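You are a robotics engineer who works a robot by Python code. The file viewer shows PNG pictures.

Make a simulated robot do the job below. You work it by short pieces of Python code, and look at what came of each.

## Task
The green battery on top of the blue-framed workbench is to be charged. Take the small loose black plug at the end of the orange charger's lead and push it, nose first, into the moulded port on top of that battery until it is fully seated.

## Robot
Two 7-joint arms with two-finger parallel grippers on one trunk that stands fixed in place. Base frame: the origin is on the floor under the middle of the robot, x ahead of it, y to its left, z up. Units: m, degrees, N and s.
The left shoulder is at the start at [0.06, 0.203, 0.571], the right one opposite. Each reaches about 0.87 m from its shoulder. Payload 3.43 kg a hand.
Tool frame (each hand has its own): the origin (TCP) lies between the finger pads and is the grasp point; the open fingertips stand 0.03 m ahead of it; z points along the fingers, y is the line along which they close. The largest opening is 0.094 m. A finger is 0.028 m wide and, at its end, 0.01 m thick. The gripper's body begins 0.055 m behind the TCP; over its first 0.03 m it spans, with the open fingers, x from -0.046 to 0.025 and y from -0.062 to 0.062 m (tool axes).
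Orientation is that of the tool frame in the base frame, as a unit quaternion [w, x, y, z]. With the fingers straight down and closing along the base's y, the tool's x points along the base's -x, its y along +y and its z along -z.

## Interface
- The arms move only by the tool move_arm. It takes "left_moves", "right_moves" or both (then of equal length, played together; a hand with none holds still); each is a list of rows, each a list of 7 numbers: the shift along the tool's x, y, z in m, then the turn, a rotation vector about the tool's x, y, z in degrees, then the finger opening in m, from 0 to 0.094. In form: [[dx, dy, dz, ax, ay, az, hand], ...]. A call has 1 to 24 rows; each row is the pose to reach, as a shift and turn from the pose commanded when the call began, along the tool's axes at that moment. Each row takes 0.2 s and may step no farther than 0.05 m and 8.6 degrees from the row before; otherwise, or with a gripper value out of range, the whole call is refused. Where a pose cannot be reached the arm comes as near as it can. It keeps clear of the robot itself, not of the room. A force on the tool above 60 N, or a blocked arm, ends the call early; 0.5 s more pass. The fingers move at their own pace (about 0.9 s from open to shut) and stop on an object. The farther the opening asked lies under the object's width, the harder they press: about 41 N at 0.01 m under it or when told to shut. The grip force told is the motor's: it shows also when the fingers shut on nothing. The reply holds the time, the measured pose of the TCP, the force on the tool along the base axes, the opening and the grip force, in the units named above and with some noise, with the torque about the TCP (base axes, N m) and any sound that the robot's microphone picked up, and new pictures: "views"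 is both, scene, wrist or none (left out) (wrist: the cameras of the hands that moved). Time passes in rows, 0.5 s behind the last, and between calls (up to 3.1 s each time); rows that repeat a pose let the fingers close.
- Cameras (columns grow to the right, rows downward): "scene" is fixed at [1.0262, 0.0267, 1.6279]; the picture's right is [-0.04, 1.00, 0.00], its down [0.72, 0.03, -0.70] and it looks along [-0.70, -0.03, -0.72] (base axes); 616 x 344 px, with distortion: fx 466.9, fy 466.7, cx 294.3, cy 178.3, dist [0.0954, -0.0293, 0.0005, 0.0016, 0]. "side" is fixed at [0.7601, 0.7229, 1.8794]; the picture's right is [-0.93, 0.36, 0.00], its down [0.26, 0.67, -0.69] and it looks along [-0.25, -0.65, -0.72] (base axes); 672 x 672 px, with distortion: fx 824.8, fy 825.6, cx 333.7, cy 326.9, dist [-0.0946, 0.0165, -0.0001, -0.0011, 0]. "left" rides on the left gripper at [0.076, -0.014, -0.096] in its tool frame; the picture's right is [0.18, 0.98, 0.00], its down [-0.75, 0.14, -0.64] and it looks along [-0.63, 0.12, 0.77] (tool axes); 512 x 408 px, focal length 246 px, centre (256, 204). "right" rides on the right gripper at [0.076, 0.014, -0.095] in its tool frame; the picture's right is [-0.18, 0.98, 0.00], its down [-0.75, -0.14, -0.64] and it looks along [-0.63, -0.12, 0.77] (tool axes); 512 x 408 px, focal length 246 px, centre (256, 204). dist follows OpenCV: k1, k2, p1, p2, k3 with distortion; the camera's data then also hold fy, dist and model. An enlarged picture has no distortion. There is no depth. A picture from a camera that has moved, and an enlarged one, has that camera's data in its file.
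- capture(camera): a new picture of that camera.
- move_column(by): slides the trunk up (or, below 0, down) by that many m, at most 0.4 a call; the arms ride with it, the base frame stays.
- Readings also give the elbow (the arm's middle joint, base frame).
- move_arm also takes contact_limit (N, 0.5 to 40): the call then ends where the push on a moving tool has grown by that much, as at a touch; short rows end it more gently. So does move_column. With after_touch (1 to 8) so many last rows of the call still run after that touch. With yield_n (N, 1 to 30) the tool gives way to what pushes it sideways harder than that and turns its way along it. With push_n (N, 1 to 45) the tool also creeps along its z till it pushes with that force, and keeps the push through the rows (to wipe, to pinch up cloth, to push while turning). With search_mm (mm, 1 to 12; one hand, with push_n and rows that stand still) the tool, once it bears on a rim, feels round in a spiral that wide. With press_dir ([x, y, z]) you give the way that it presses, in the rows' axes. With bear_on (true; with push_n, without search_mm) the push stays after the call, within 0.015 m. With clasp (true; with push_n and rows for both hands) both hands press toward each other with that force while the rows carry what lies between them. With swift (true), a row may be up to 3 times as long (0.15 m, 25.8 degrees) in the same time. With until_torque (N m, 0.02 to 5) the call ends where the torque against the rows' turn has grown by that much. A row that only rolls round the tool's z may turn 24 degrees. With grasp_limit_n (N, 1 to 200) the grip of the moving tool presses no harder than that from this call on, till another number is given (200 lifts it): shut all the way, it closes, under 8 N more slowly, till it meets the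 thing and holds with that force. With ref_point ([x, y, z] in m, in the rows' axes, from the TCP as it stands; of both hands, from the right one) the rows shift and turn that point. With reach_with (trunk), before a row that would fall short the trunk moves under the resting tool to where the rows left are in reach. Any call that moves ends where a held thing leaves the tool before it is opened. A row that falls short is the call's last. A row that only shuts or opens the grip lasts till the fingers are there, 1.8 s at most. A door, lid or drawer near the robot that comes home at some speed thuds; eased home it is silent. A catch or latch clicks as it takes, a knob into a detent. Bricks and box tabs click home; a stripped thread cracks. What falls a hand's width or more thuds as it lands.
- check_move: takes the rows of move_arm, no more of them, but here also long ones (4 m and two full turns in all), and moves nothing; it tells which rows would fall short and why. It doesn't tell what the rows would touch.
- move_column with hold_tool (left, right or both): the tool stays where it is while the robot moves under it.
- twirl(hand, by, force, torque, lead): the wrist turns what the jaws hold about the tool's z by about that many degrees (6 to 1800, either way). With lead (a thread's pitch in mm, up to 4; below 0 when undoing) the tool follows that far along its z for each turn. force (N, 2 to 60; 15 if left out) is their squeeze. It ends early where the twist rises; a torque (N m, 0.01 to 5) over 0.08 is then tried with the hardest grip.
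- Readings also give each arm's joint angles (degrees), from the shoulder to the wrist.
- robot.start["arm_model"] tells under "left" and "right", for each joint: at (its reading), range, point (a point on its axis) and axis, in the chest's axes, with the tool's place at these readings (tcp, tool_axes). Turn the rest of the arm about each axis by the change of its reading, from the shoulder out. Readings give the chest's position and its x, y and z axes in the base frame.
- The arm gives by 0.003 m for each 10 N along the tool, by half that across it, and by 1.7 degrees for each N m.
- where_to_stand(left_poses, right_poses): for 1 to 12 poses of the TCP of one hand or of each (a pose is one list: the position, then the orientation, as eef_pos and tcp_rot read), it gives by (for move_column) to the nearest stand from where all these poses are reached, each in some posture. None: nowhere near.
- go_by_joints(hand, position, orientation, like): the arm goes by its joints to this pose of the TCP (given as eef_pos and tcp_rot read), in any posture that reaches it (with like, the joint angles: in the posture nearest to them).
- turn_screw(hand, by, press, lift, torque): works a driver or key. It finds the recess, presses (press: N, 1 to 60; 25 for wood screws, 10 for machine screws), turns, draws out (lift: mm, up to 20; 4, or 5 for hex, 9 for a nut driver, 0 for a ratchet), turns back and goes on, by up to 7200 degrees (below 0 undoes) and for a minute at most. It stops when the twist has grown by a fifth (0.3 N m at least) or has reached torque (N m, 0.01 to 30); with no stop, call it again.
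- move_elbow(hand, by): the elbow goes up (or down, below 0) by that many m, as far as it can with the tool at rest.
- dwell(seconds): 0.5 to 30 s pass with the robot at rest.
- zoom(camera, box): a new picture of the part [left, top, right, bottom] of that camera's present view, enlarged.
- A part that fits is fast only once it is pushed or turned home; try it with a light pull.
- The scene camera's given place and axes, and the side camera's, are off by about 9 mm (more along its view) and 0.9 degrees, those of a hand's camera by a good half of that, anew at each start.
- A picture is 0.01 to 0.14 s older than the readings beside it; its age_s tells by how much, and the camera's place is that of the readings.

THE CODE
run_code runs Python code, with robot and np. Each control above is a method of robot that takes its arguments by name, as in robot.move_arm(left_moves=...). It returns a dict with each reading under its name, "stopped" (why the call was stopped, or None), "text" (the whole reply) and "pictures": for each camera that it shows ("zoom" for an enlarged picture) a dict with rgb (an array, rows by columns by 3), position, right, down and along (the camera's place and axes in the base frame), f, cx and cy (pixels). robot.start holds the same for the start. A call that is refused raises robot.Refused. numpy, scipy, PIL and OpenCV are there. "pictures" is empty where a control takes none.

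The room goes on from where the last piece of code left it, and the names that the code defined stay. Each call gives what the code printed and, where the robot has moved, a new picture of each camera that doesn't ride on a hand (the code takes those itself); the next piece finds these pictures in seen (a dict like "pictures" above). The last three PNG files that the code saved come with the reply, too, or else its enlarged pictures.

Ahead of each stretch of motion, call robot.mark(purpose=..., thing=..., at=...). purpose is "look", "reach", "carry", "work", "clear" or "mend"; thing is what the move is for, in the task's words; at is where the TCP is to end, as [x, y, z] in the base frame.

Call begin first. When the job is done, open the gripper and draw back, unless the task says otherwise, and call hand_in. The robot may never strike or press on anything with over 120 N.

Request:
begin()

```text
The code runs in /workdir/runs/start0.
time: 0.0
left_eef_pos: [0.4252, 0.2028, 0.8569]
left_tcp_rot: [0.0, 0.0, 1.0, 0.0]
left_wrist_force: [0.5, -0.1, 0.1]
left_moment: [-0.02, -0.02, 0.01]
left_gripper_width: 0.094
left_gripper_force: 0.0
left_joint angles: [-33.3, 12.9, -11.5, 58.6, -17.8, 115.2, 15.1]
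left_elbow: [0.1575, 0.2635, 0.8978]
right_eef_pos: [0.4246, -0.2031, 0.8566]
right_tcp_rot: [0.0, -0.001, 1.0, 0.0]
right_wrist_force: [0.7, 0.6, 0.1]
right_moment: [-0.03, 0.0, -0.02]
right_gripper_width: 0.0939
right_gripper_force: 0.1
right_joint angles: [-45.1, 14.0, -28.6, 58.4, -13.8, 114.5, 11.7]
right_elbow: [0.1539, -0.2506, 0.9002]
trunk travel left (down, up): [-0.126, 0.124]
chest position: [0.0016, -0.0002, 0.5691]
chest axes: [[1.0, 0.0, -0.002], [0.0, 1.0, 0.0], [0.002, 0.0, 1.0]]
at 0 s; pictures: scene, side
```

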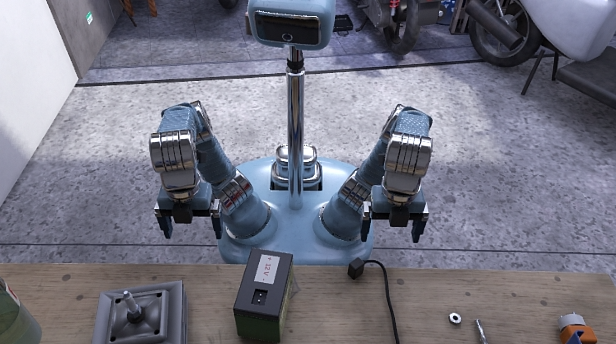

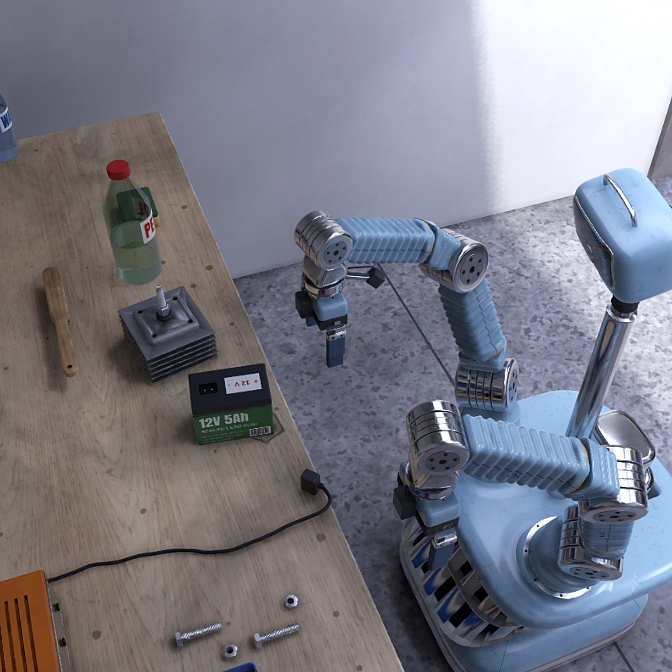

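```python
from PIL import Image
print(robot.start.keys())
print(robot.start['arm_model'])
a=robot.zoom(camera='side',box=[285,455,345,515])
b=robot.zoom(camera='side',box=[180,350,290,460])
c=robot.zoom(camera='scene',box=[335,248,395,288])
print(a['pictures']['zoom'].keys(), a['text'])
Z={'sp':a['pictures']['zoom'],'sb':b['pictures']['zoom'],'cp':c['pictures']['zoom']}
for k,v in Z.items(): print(k,{kk:vv for kk,vv in v.items() if kk!='rgb'},v['rgb'].shape)
```

```text
dict_keys(['stopped', 'text', 'time', 'left_eef_pos', 'left_tcp_rot', 'left_wrist_force', 'left_moment', 'left_gripper_width', 'left_gripper_force', 'left_joint angles', 'left_elbow', 'right_eef_pos', 'right_tcp_rot', 'right_wrist_force', 'right_moment', 'right_gripper_width', 'right_gripper_force', 'right_joint angles', 'right_elbow', 'trunk travel left (down, up)', 'chest position', 'chest axes', 'pictures', 'arm_model'])
{'left': {'at': [-33.25, 12.93, -11.53, 58.63, -17.78, 115.18, 15.14], 'range': [[-129.0, 129.0], [-84.0, 118.0], [-147.0, 147.0], [2.0, 147.0], [-164.0, 164.0], [-115.0, 115.0], [-172.0, 172.0]], 'point': [[0.0592, 0.1473, -0.1509], [0.0589, 0.2028, 0.0012], [0.0779, 0.2253, 0.0998], [0.1556, 0.263, 0.327], [0.2325, 0.2536, 0.4019], [0.4204, 0.2028, 0.4943], [0.4206, 0.2028, 0.4243]], 'axis': [[-0.0019, 0.3429, 0.9394], [0.5489, 0.7856, -0.2857], [-0.1852, -0.219, -0.958], [0.375, 0.8854, -0.2748], [-0.872, 0.2362, -0.4288], [0.2609, 0.9654, 0.0011], [-0.0038, -0.0002, 1.0]], 'slides': [False, False, False, False, False, False, False], 'tcp': [0.4211, 0.2028, 0.2892], 'tool_axes': [[-1.0, -0.0002, -0.0038], [-0.0002, 1.0, 0.0002], [0.0038, 0.0002, -1.0]]}, 'right': {'at': [-45.12, 14.03, -28.57, 58.36, -13.81, 114.52, 11.72], 'range': [[-129.0, 129.0], [-84.0, 118.0], [-147.0, 147.0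], [2.0, 147.0], [-164.0, 164.0], [-115.0, 115.0], [-172.0, 172.0]], 'point': [[0.0592, -0.1473, -0.1509], [0.0589, -0.2028, 0.0012], [0.0763, -0.2205, 0.1011], [0.1512, -0.2499, 0.3304], [0.2286, -0.2426, 0.405], [0.4202, -0.2027, 0.4951], [0.4205, -0.2027, 0.4251]], 'axis': [[0.0019, 0.3429, -0.9394], [-0.7091, 0.6628, 0.2406], [0.1691, -0.1714, 0.9706], [-0.2954, 0.9307, 0.2158], [0.8892, 0.1852, 0.4183], [-0.2035, 0.9791, -0.001], [0.0039, -0.0002, -1.0]], 'slides': [False, False, False, False, False, False, False], 'tcp': [0.421, -0.2027, 0.2901], 'tool_axes': [[-1.0, -0.0003, -0.0039], [-0.0003, 1.0, -0.0002], [0.0039, -0.0002, -1.0]]}}
dict_keys(['position', 'right', 'down', 'along', 'f', 'cx', 'cy', 'age_s', 'rgb']) 11.08 times; it has an f, cx and cy of its own
sp {'position': array([0.7601, 0.7229, 1.8794]), 'right': array([-0.9336,  0.3583,  0.    ]), 'down': array([ 0.2576,  0.6713, -0.695 ]), 'along': array([-0.249 , -0.6488, -0.719 ]), 'f': 9139.4, 'cx': 543.7, 'cy': -1421.4, 'age_s': 0.115} (672, 672, 3)
sb {'position': array([0.7601, 0.7229, 1.8794]), 'right': array([-0.9336,  0.3583,  0.    ]), 'down': array([ 0.2576,  0.6713, -0.695 ]), 'along': array([-0.249 , -0.6488, -0.719 ]), 'f': 5004.9, 'cx': 937.2, 'cy': -139.7, 'age_s': 0.115} (672, 672, 3)
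cp {'position': array([1.0262, 0.0267, 1.6279]), 'right': array([-0.0422,  0.9991,  0.    ]), 'down': array([ 0.7155,  0.0302, -0.6979]), 'along': array([-0.6973, -0.0295, -0.7162]), 'f': 4062.8, 'cx': -302.7, 'cy': -602.5, 'age_s': 0.118} (346, 616, 3)
at 0 s; pictures: 002_zoom.png, 003_zoom.png, 004_zoom.png
```

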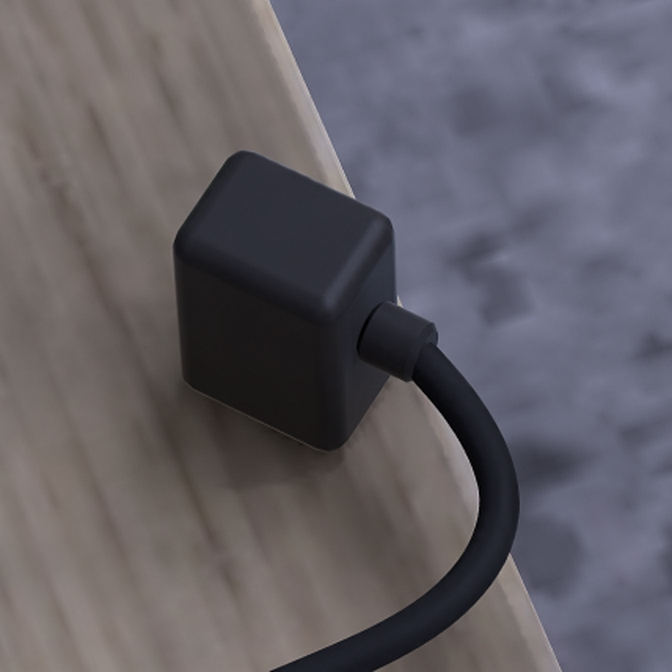

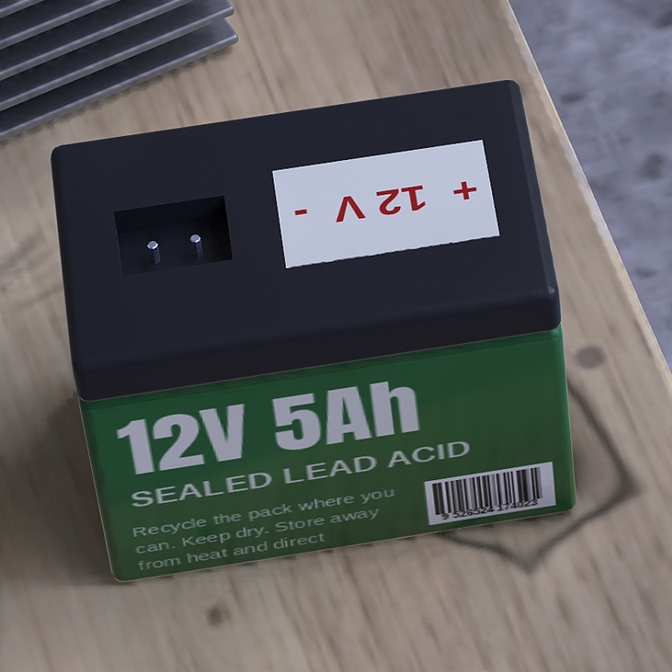

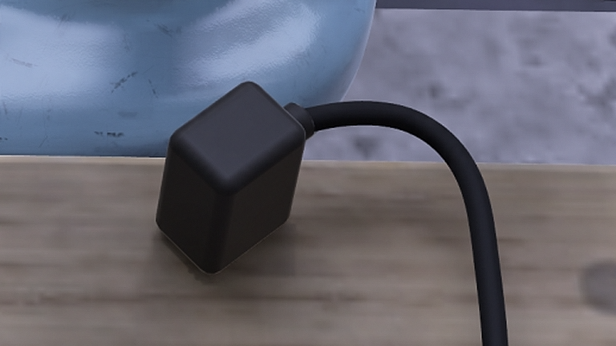

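```python
def zz(cam,box): return robot.zoom(camera=cam,box=box)['pictures']['zoom']
def gam(im,g=0.55): return (255*(im/255.)**g).astype(np.uint8)
def save(p,name,g=0.55,s=1):
    im=Image.fromarray(gam(p['rgb'],g))
    if s!=1: im=im.resize((int(im.width*s),int(im.height*s)),Image.LANCZOS)
    im.save(name)
Z['cb']=zz('scene',[235,282,285,312])
Z['sport']=zz('side',[190,372,226,408])
L0=robot.capture(camera='left')['pictures']['left']
save(Z['cb'],'a.png',s=1.5);save(Z['sport'],'b.png');save(L0,'c.png',g=0.8,s=2)
print({k:v for k,v in L0.items() if k!='rgb'})
```

```text
{'position': array([0.3483, 0.1888, 0.9537]), 'right': array([-1.846e-01,  9.828e-01, -1.000e-04]), 'down': array([0.7549, 0.1419, 0.6403]), 'along': array([ 0.6293,  0.1182, -0.7681]), 'f': 246.3, 'cx': 256.0, 'cy': 204.0, 'age_s': 0.114}
at 0 s; pictures: a.png, b.png, c.png
```

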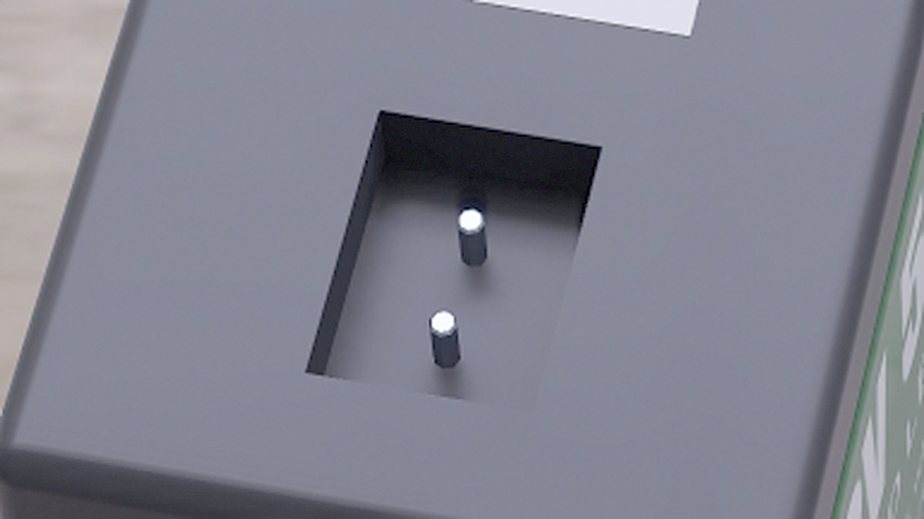

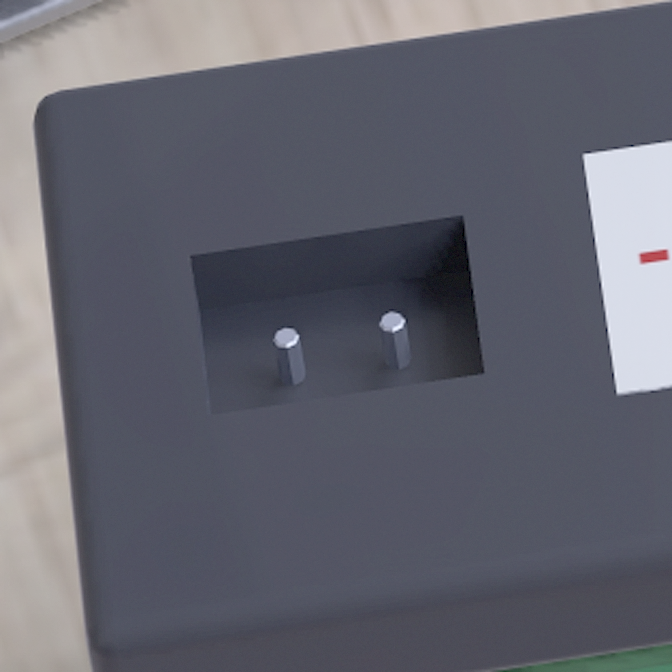

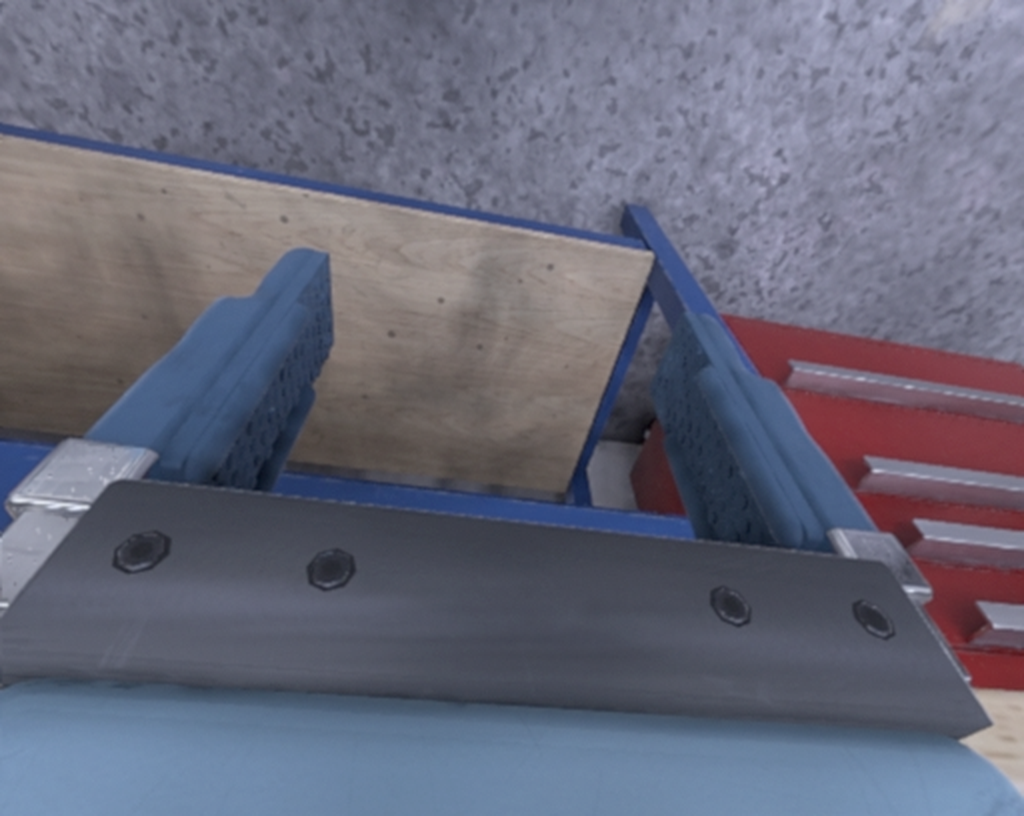

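```python
def ray(p,u,v):
    d=np.array(p['along'])+np.array(p['right'])*(u-p['cx'])/p['f']+np.array(p['down'])*(v-p['cy'])/p['f']
    return np.array(p['position'],float),d/np.linalg.norm(d)
def tri(*rs):
    A=np.zeros((3,3));b=np.zeros(3)
    for o,d in rs:
        M=np.eye(3)-np.outer(d,d);A+=M;b+=M@o
    x=np.linalg.solve(A,b)
    return x,[round(float(np.linalg.norm(np.cross(x-o,d)))*1000,2) for o,d in rs]
def onz(r,z):
    o,d=r;return o+d*(z-o[2])/d[2]
def proj(p,x):
    q=np.array(x)-p['position'];z=q@p['along']
    return np.array([p['cx']+p['f']*(q@p['right'])/z,p['cy']+p['f']*(q@p['down'])/z])
np.set_printoptions(precision=4,suppress=True,linewidth=150)
# port corners: scene (a.png /1.5), side
# scene: TL (381,110) = (-x,-y); TR (602,147) = (-x,+y); BL (305,372)= (+x,-y); BR (535,410)
sc=[(381,110),(602,147),(305,372),(535,411)]
sd=[(464,215),(485,373),(191,256),(211,414)]
for s,t in zip(sc,sd):
    print(tri(ray(Z['cb'],s[0]/1.5,s[1]/1.5),ray(Z['sport'],*t)))
print('pins')
for s,t in [((471,219),(392,321)),((443,321),(286,337)),((474,260),(398,364)),((446,362),(292,379))]:
    print(tri(ray(Z['cb'],s[0]/1.5,s[1]/1.5),ray(Z['sport'],*t)))
print('plug top centre',tri(ray(Z['cp'],237,134),ray(Z['sp'],285,230)))
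print('strain',tri(ray(Z['cp'],308,120),ray(Z['sp'],425,355)))
save(Z['cp'],'a.png',s=2,g=0.5);save(Z['sp'],'b.png',g=0.5,s=1.5)
R0=robot.capture(camera='right')['pictures']['right'];save(R0,'c.png',g=0.8,s=2)
```

```text
(array([ 0.6417, -0.0493,  0.9798]), [2.96, 2.96])
(array([ 0.6451, -0.0292,  0.9806]), [2.96, 2.96])
(array([ 0.6673, -0.0536,  0.9795]), [2.6, 2.6])
(array([ 0.6706, -0.0332,  0.9805]), [2.43, 2.43])
pins
(array([ 0.6513, -0.0404,  0.9782]), [2.92, 2.92])
(array([ 0.6612, -0.0421,  0.978 ]), [2.75, 2.75])
(array([ 0.6515, -0.0406,  0.9716]), [2.8, 2.8])
(array([ 0.6614, -0.0422,  0.9716]), [2.6, 2.6])
plug top centre (array([0.5593, 0.118 , 0.9345]), [4.49, 4.49])
strain (array([0.5473, 0.1341, 0.923 ]), [4.26, 4.26])
at 0 s; pictures: a.png, b.png, c.png
```

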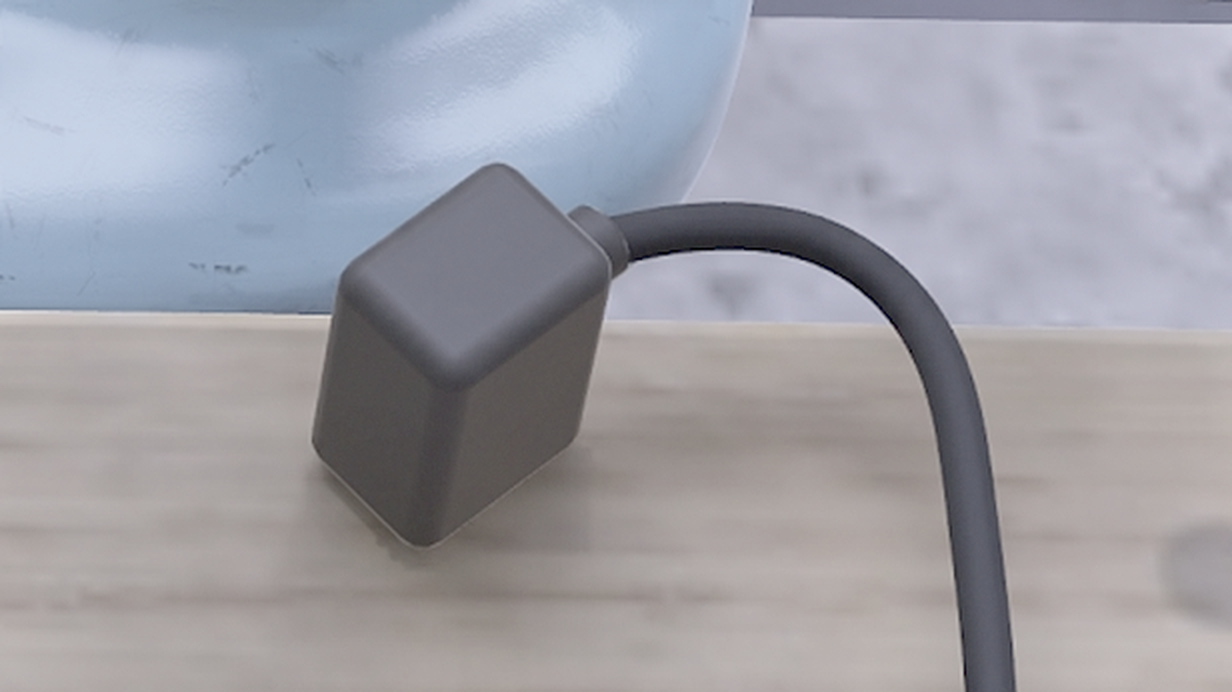

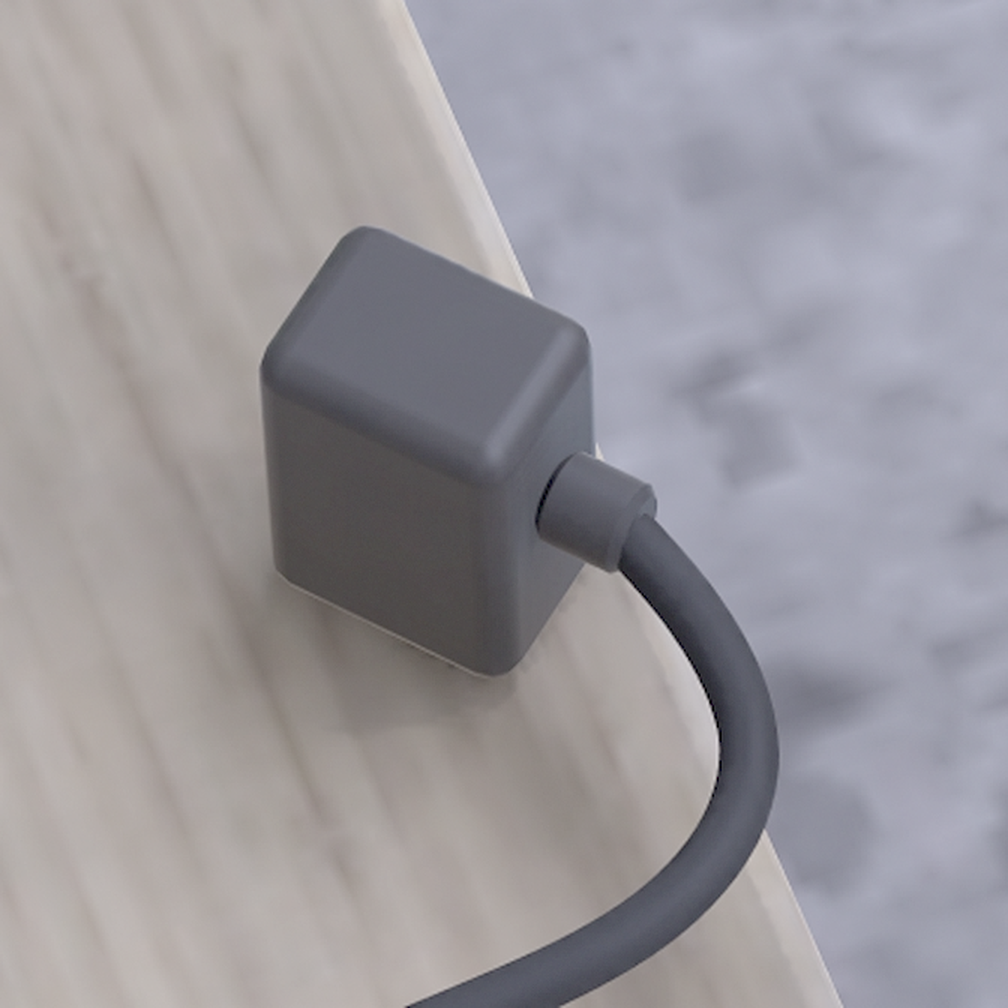

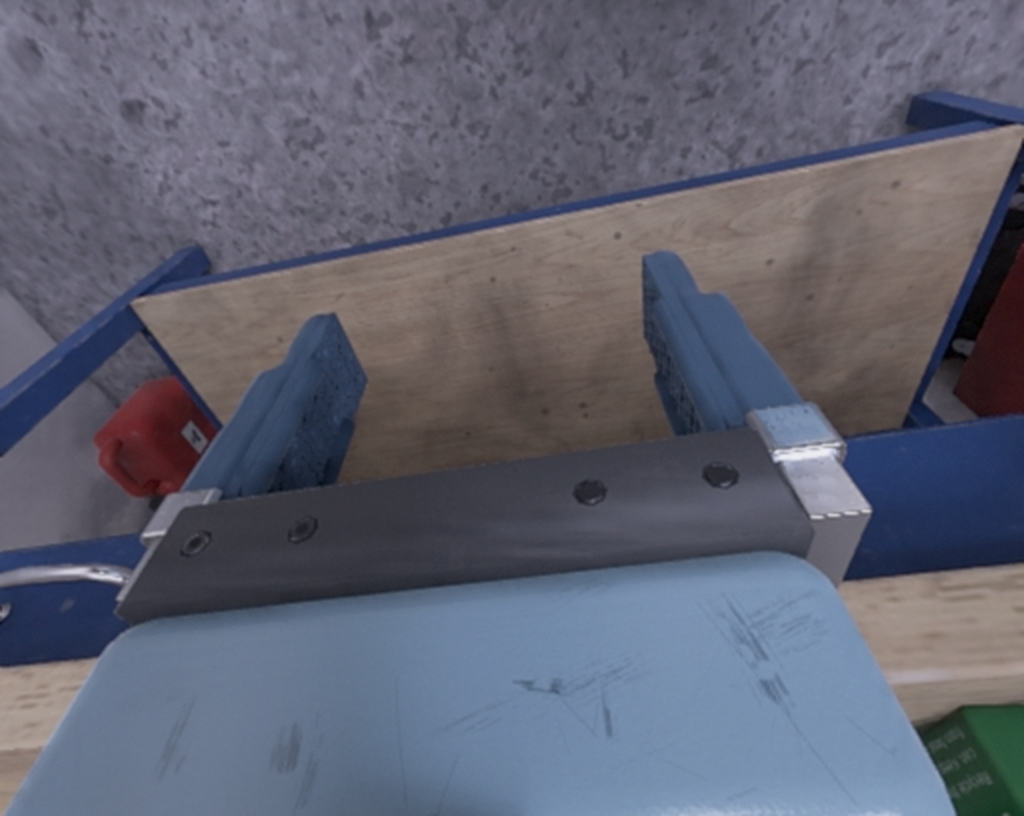

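```python
sc=[(497,158),(335,280),(450,388),(615,262)]
sd=[(596,330),(362,222),(257,370),(500,483)]
P=[]
for s,t in zip(sc,sd):
    x,e=tri(ray(Z['cp'],s[0]/2,s[1]/2),ray(Z['sp'],t[0]/1.5,t[1]/1.5));P.append(x);print(x,e)
P=np.array(P)
for i in range(4):
    d=P[(i+1)%4]-P[i];print(np.linalg.norm(d),np.degrees(np.arctan2(d[1],d[0])))
print('bottom',tri(ray(Z['cp'],422/2,553/2),ray(Z['sp'],272/1.5,575/1.5)),tri(ray(Z['cp'],580/2,440/2),ray(Z['sp'],502/1.5,683/1.5)))
Z['s_b2']=zz('side',[170,560,330,672])
Z['c_b2']=zz('scene',[370,255,520,344])
Z['c_b3']=zz('scene',[190,244,340,344])
save(Z['s_b2'],'a.png',g=0.8,s=1.5);save(Z['c_b2'],'b.png',g=0.8,s=1.5);save(Z['c_b3'],'c.png',g=0.8,s=2)
```

```text
[0.5457 0.1211 0.934 ] [4.65, 4.65]
[0.5602 0.104  0.933 ] [4.28, 4.28]
[0.5731 0.1149 0.9337] [4.38, 4.38]
[0.5581 0.1323 0.9343] [4.69, 4.69]
0.02244416548298592 -49.91138460403664
0.01693875652746254 40.300079436992114
0.022970063211382934 130.60713134928966
0.016729955964041546 -137.85051220245035
bottom (array([0.5727, 0.1149, 0.903 ]), [4.28, 4.28]) (array([0.5586, 0.1318, 0.9033]), [4.18, 4.18])
at 0 s; pictures: a.png, b.png, c.png
```

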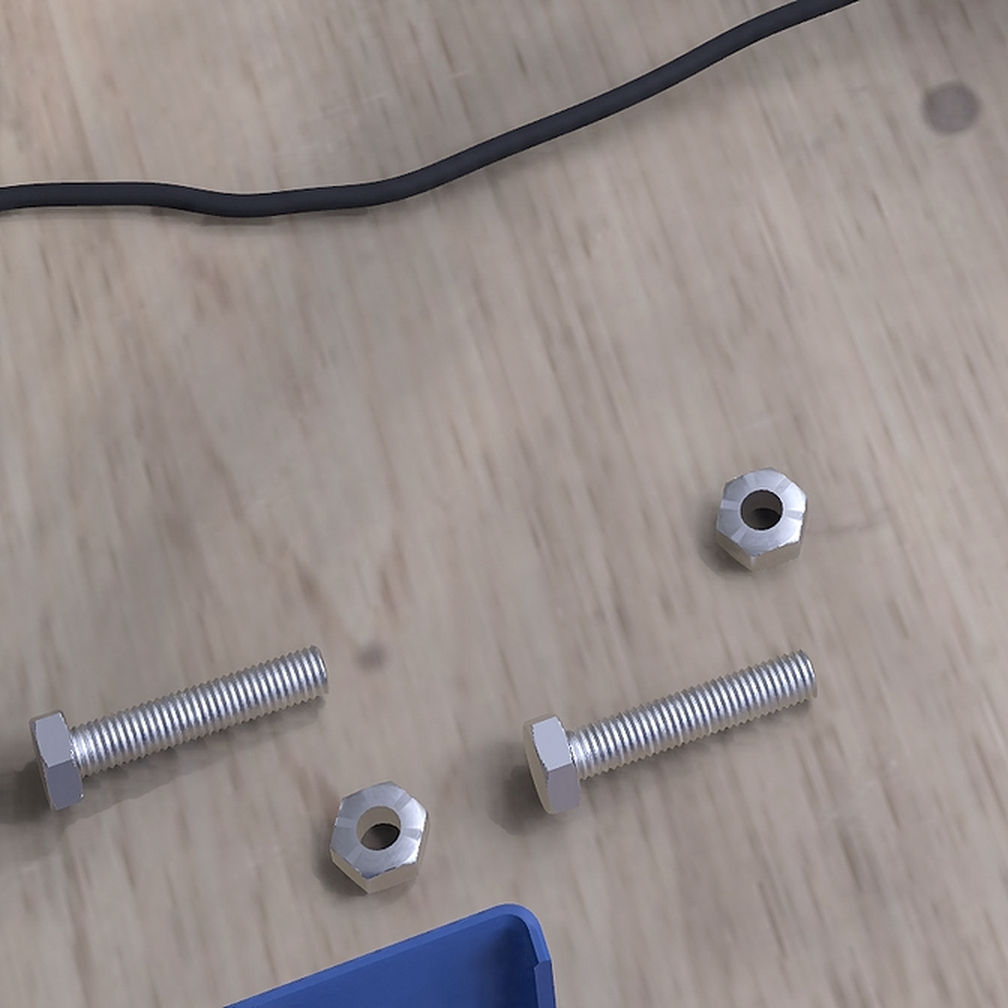

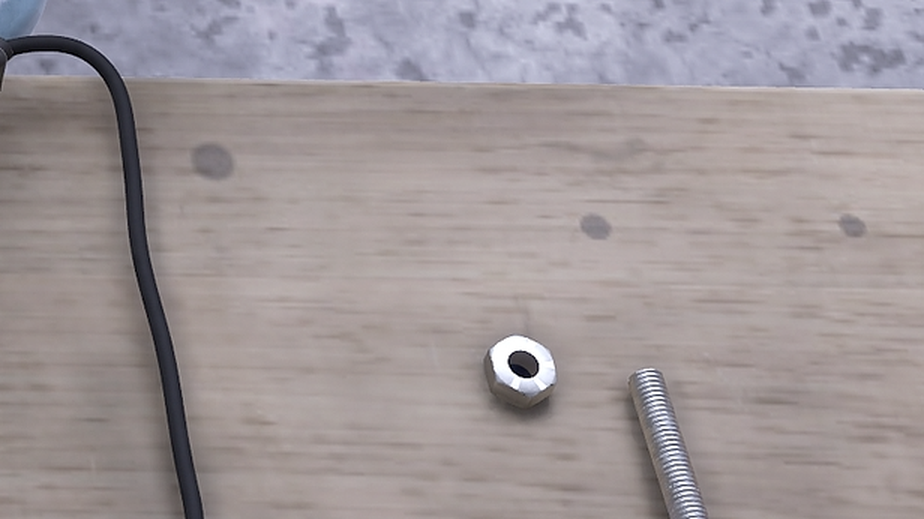

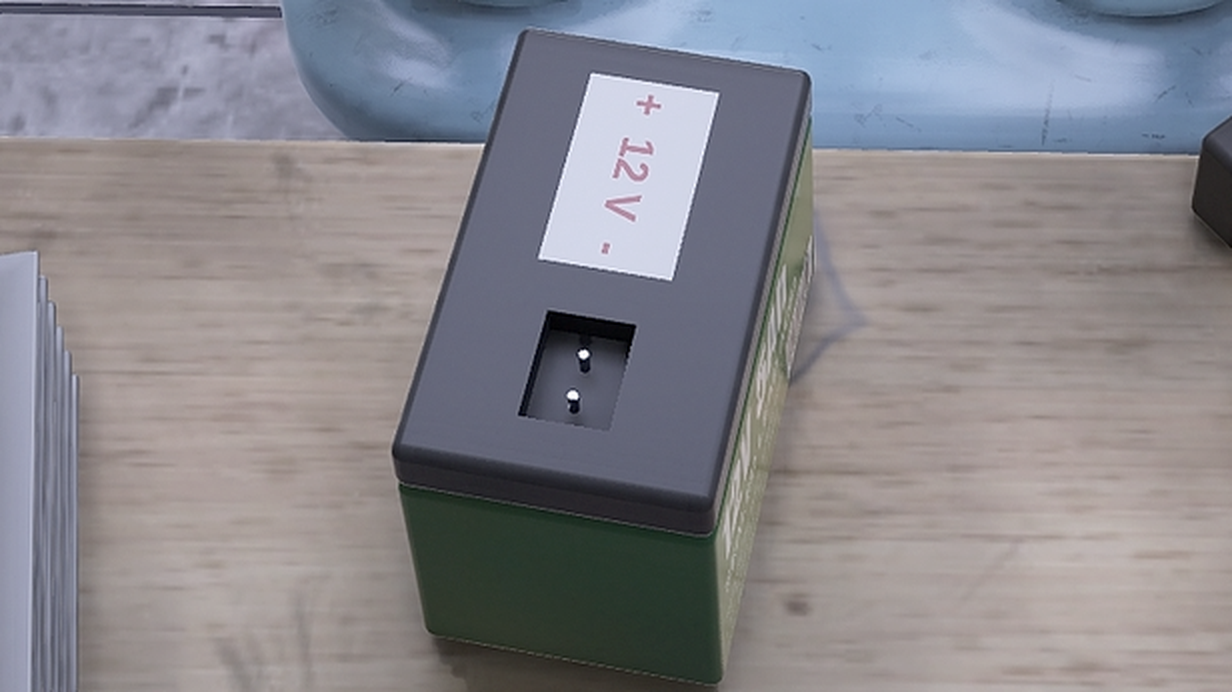

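```python
print('knot',tri(ray(Z['c_b2'],212/1.5,161/1.5),ray(Z['s_b2'],950/1.5,108/1.5)))
print('nut',tri(ray(Z['c_b2'],523/1.5,364/1.5),ray(Z['s_b2'],761/1.5,509/1.5)))
print('knot2',tri(ray(Z['c_b3'],796/2,604/2),ray(Z['sb'],217,615)))
for s,t in zip([(591,73),(719,93),(671,280),(538,258)],[(483,140),(499,235),(287,268),(273,170)]):
    print('label',tri(ray(Z['c_b3'],s[0]/2,s[1]/2),ray(Z['sb'],*t)))
Z['cl']=zz('scene',[345,190,445,250])
Z['cr']=zz('scene',[140,188,240,248])
Z['sl']=zz('side',[385,470,495,580])
Z['sr']=zz('side',[280,275,380,375])
def overlay(p,pts,name,s=2,g=0.7,lines=()):
    import cv2
    im=cv2.resize(gam(p['rgb'],g),None,fx=s,fy=s,interpolation=cv2.INTER_CUBIC)
    f=lambda x:tuple(int(round(c*16)) for c in ((proj(p,x)+0.0)*s))
    for x in pts: cv2.circle(im,f(x),3*16,(255,0,0),1,cv2.LINE_AA,4)
    for a,b in lines: cv2.line(im,f(a),f(b),(0,255,0),1,cv2.LINE_AA,4)
    if name: Image.fromarray(im).save(name)
    return im
from scipy.spatial.transform import Rotation as Rot
def Rq(q): return Rot.from_quat([q[1],q[2],q[3],q[0]]).as_matrix()
def qR(R):
    q=Rot.from_matrix(R).as_quat();return [q[3],q[0],q[1],q[2]]
def fpts(r,h):
    R=Rq(r[h+'_tcp_rot']);p=np.array(r[h+'_eef_pos']);w=r[h+'_gripper_width']/2
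    return [p+R@np.array([x,y,0.03]) for x in (0,) for y in(-w,w)]+[p]
a=overlay(Z['cl'],fpts(robot.start,'left'),None);b=overlay(Z['cr'],fpts(robot.start,'right'),None)
Image.fromarray(np.vstack([a,b])).save('a.png')
overlay(Z['sl'],fpts(robot.start,'left'),'b.png',s=1.5);overlay(Z['sr'],fpts(robot.start,'right'),'c.png',s=1.5);
```

```text
knot (array([0.5734, 0.196 , 0.9048]), [4.54, 4.54])
nut (array([0.6422, 0.2729, 0.9164]), [3.69, 3.69])
knot2 (array([0.6677, 0.0068, 0.8972]), [2.42, 2.42])
label (array([ 0.579 , -0.0448,  0.9802]), [4.12, 4.12])
label (array([ 0.5845, -0.014 ,  0.9819]), [4.12, 4.12])
label (array([ 0.6338, -0.0221,  0.981 ]), [3.31, 3.31])
label (array([ 0.6287, -0.0527,  0.9801]), [3.18, 3.18])
at 0 s; pictures: a.png, b.png, c.png
```

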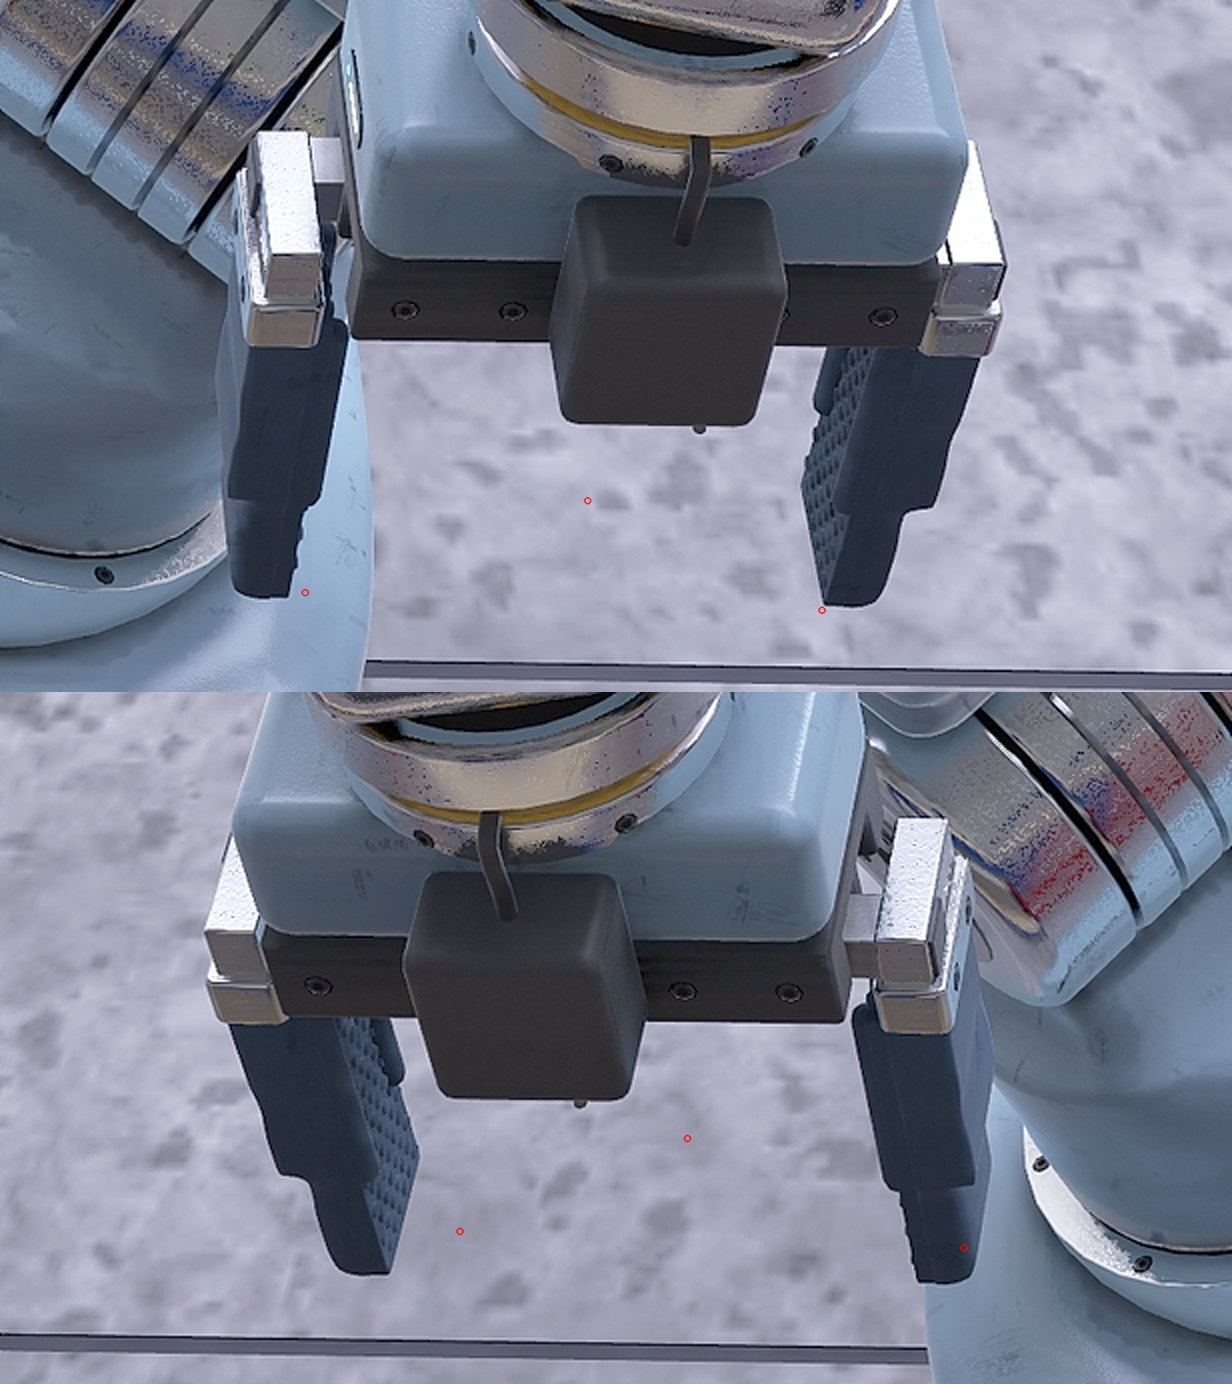

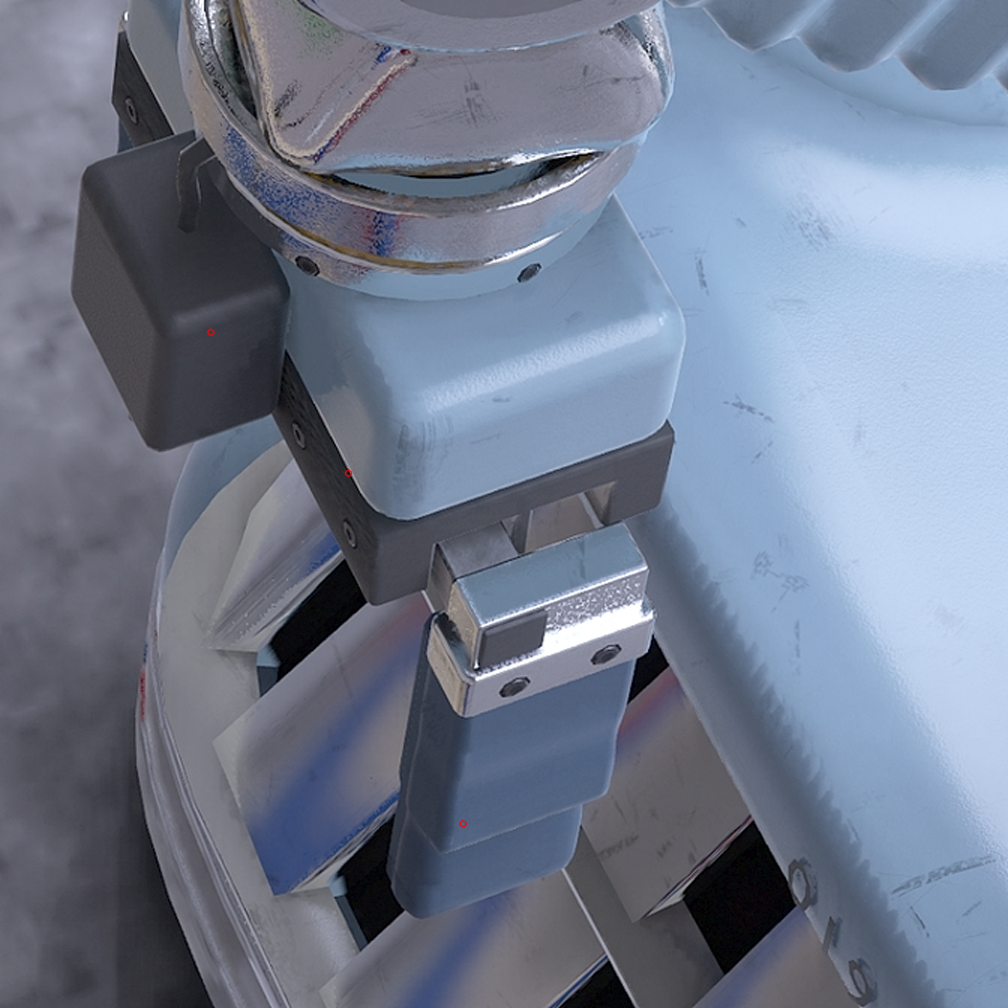

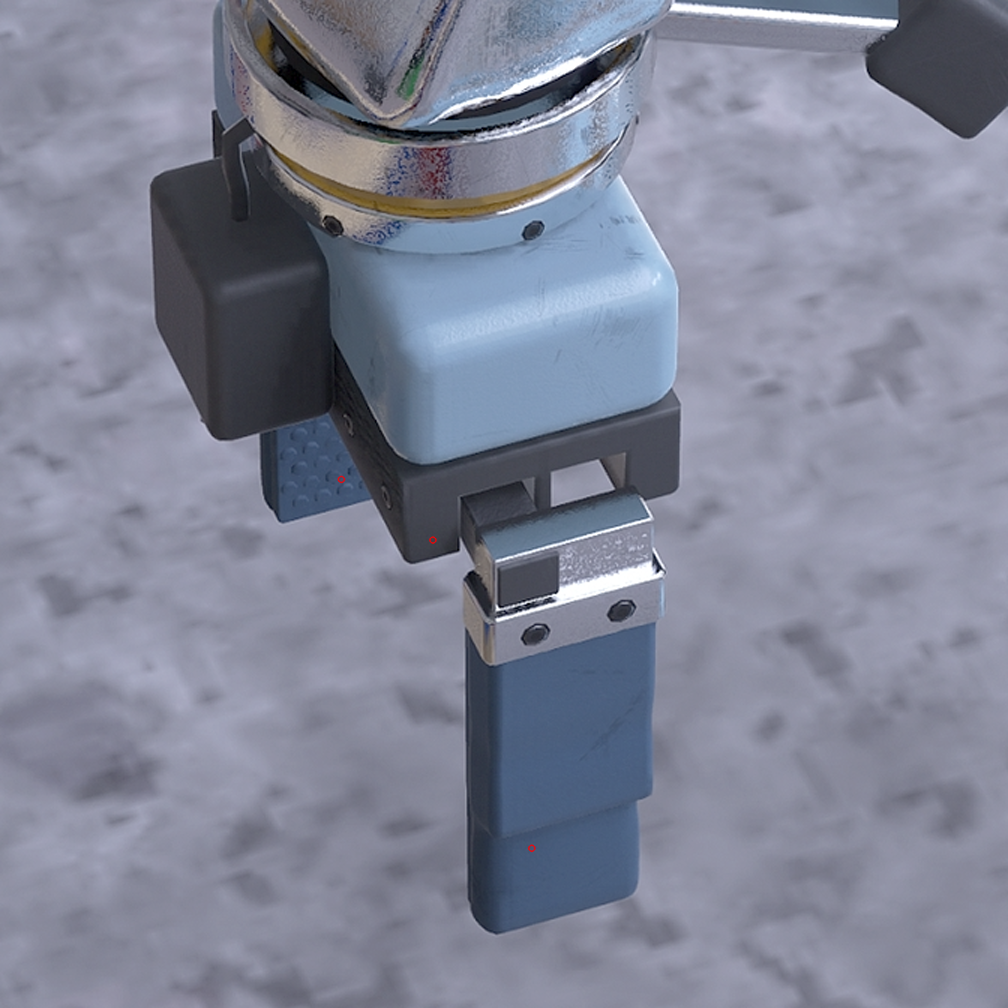

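```python
def Rdown(xaz):
    a=np.radians(xaz);x=np.array([np.cos(a),np.sin(a),0]);z=np.array([0,0,-1.]);return np.c_[x,np.cross(z,x),z]
poses=[[0.559,0.118,0.946]+qR(Rdown(130.4)),[0.559,0.118,1.05]+qR(Rdown(130.4)),[0.656,-0.041,1.06]+qR(Rdown(170.5)),[0.656,-0.041,1.01]+qR(Rdown(170.5))]
print(robot.where_to_stand(left_poses=poses)['text'])
for p in poses: print(robot.where_to_stand(left_poses=[p])['text'])
print(robot.where_to_stand(right_poses=poses)['text'])
Z['sch']=zz('side',[0,460,340,672]);save(Z['sch'],'a.png',g=0.8,s=1.6)
```

```text
by: None
by: None
by: None
by: None
by: None
by: None
at 0 s; pictures: scene, side, a.png
```

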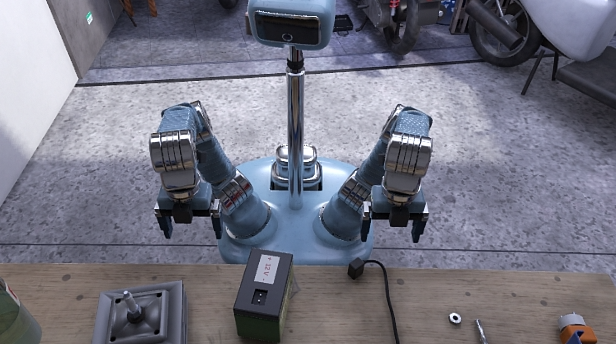

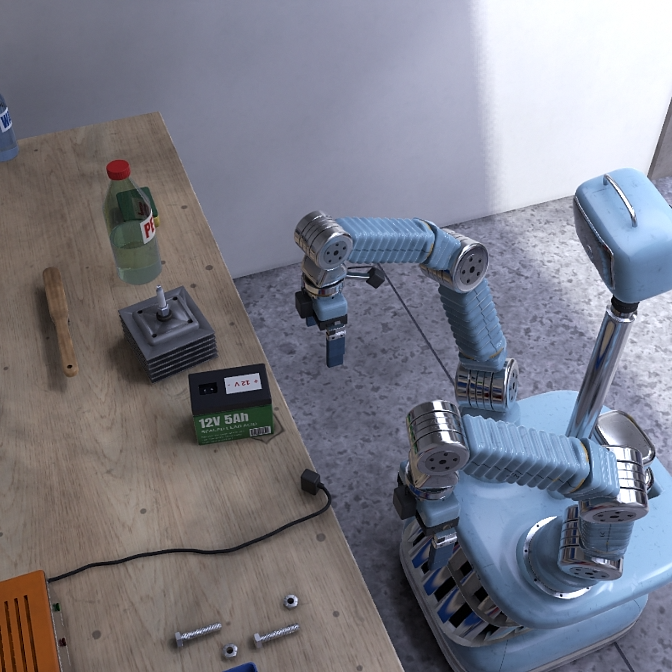

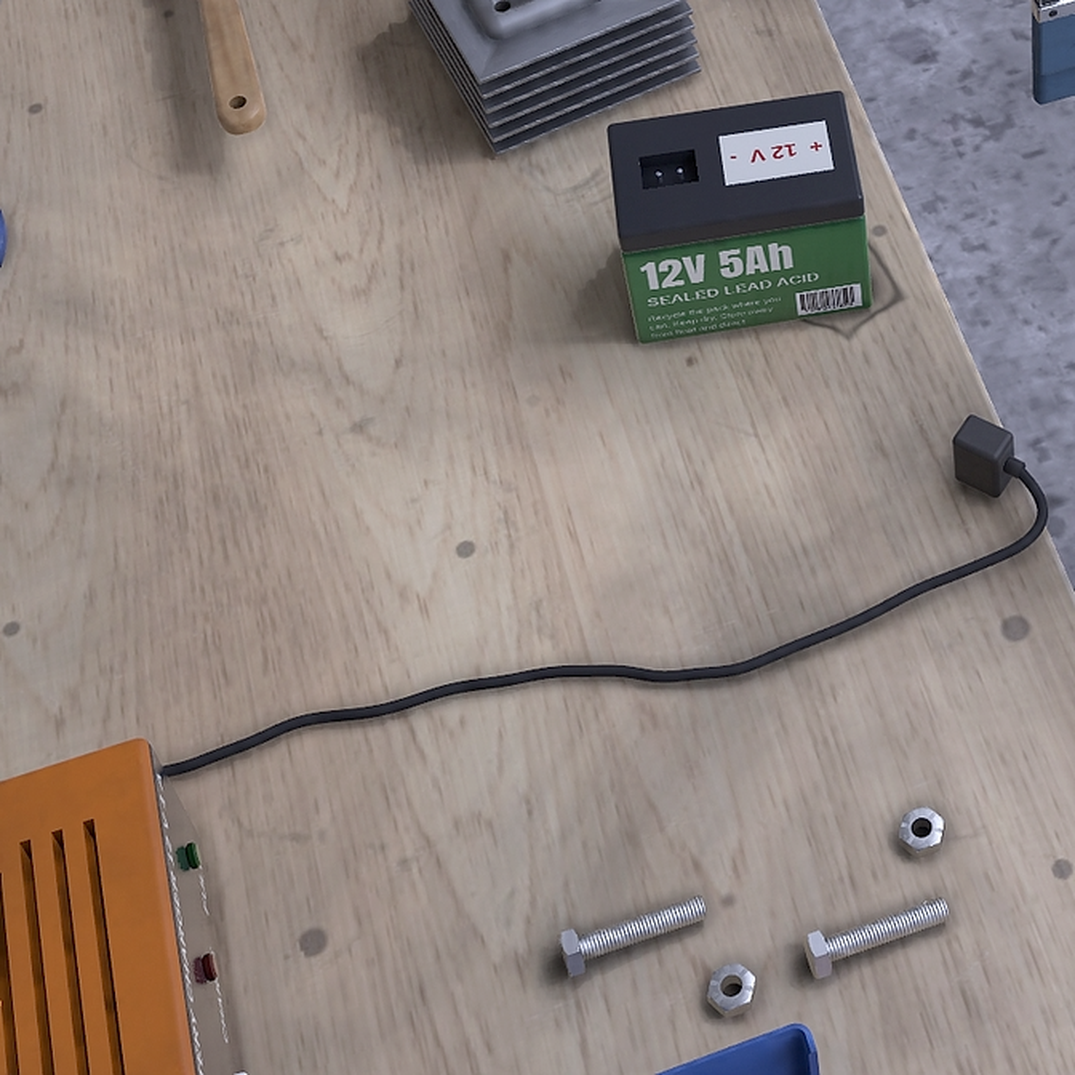

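```python
from scipy.optimize import least_squares
AM=robot.start['arm_model']['left']
def fk(q,chest):
    R=np.eye(3);t=np.zeros(3);pts=[]
    for i in range(7):
        a=np.array(AM['axis'][i]);a=a/np.linalg.norm(a);p=np.array(AM['point'][i])
        pts.append(R@p+t+chest)
        Ri=Rot.from_rotvec(a*np.radians(q[i]-AM['at'][i])).as_matrix()
        t=t+R@(p-Ri@p);R=R@Ri
    return R@np.array(AM['tcp'])+t+chest,R@np.array(AM['tool_axes']).T,np.array(pts)
lo,hi=np.array(AM['range']).T
def ik(p,R,chest,q0,w=1e-5):
    def f(q):
        x,Q,_=fk(q,chest)
        return np.r_[x-p,0.2*Rot.from_matrix(Q@R.T).as_rotvec(),w*(q-q0)]
    s=least_squares(f,np.clip(q0,lo+1e-3,hi-1e-3),bounds=(lo,hi))
    return s.x,np.linalg.norm(s.fun[:6])
def Rt(az,tilt,flip=False):
    a=np.radians(az);t=np.radians(tilt)
    h=np.array([np.cos(a),np.sin(a),0]);z=h*np.sin(t)-np.array([0,0,1])*np.cos(t)
    y=np.array([-np.sin(a),np.cos(a),0])*(-1 if flip else 1)
    return np.c_[np.cross(y,z),y,z]
q0=np.array(AM['at'])
ch=np.array([0.002,0,0.569+0.11])
for tilt in (35,45,50,55,60,70):
    print('tilt',tilt)
    ps=[]
    for nm,c,az in [('plug',[0.559,0.118,0.927],-49.6),('plugup',[0.559,0.118,0.99],-49.6),('hover',[0.656,-0.041,1.03],-9.5),('port',[0.656,-0.041,0.995],-9.5)]:
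        R=Rt(az,tilt);p=np.array(c)-R[:,2]*0.02
        q,e=ik(p,R,ch,q0);print('  ',nm,q.round(0),round(e,4));ps.append(list(p)+qR(R))
    print(robot.where_to_stand(left_poses=ps)['text'])
```

```text
tilt 35
   plug [-20.  16.  -3.  64.   2.  77. -36.] 0.0
   plugup [-20.  24.   1.  40.  -1.  93. -33.] 0.0
   hover [-39.  49.  10.  13. -41.  86.  16.] 0.0561
   port [-38.  51.   8.  13. -38.  87.  16.] 0.0388
by: None
tilt 45
   plug [-20.  10.  -6.  75.  11.  64. -43.] 0.0
   plugup [-19.  15.  -2.  57.   7.  76. -37.] 0.0
   hover [-40.  49.   3.  13. -37.  81.  16.] 0.0292
   port [-40.  51.  -4.  13. -30.  82.  15.] 0.0119
by: None
tilt 50
   plug [-20.   8.  -8.  80.  16.  58. -47.] 0.0
   plugup [-20.  12.  -5.  64.  12.  70. -41.] 0.0
   hover [-41.  49.  -4.  13. -32.  79.  15.] 0.0158
   port [-43.  47. -12.  22. -25.  75.  17.] 0.0
by: None
tilt 55
   plug [-21.   6. -11.  85.  22.  53. -53.] 0.0
   plugup [-20.   9.  -7.  70.  18.  63. -45.] 0.0
   hover [-43.  50. -11.  13. -27.  76.  15.] 0.0025
   port [-45.  38. -11.  42. -31.  61.  24.] 0.0
by: None
tilt 60
   plug [-22.   4. -13.  89.  29.  49. -59.] 0.0
   plugup [-21.   6.  -9.  76.  24.  58. -50.] 0.0
   hover [-46.  39. -12.  37. -32.  60.  23.] 0.0
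   port [-46.  33. -12.  53. -37.  52.  30.] 0.0
by: None
tilt 70
   plug [-23.   2. -17.  97.  47.  42. -77.] 0.0
   plugup [-23.   3. -15.  85.  38.  48. -63.] 0.0
   hover [-49.  30. -14.  58. -46.  43.  38.] 0.0
   port [-50.  28. -15.  68. -52.  37.  46.] 0.0
by: 0.1
at 0 s; pictures: scene, side
```

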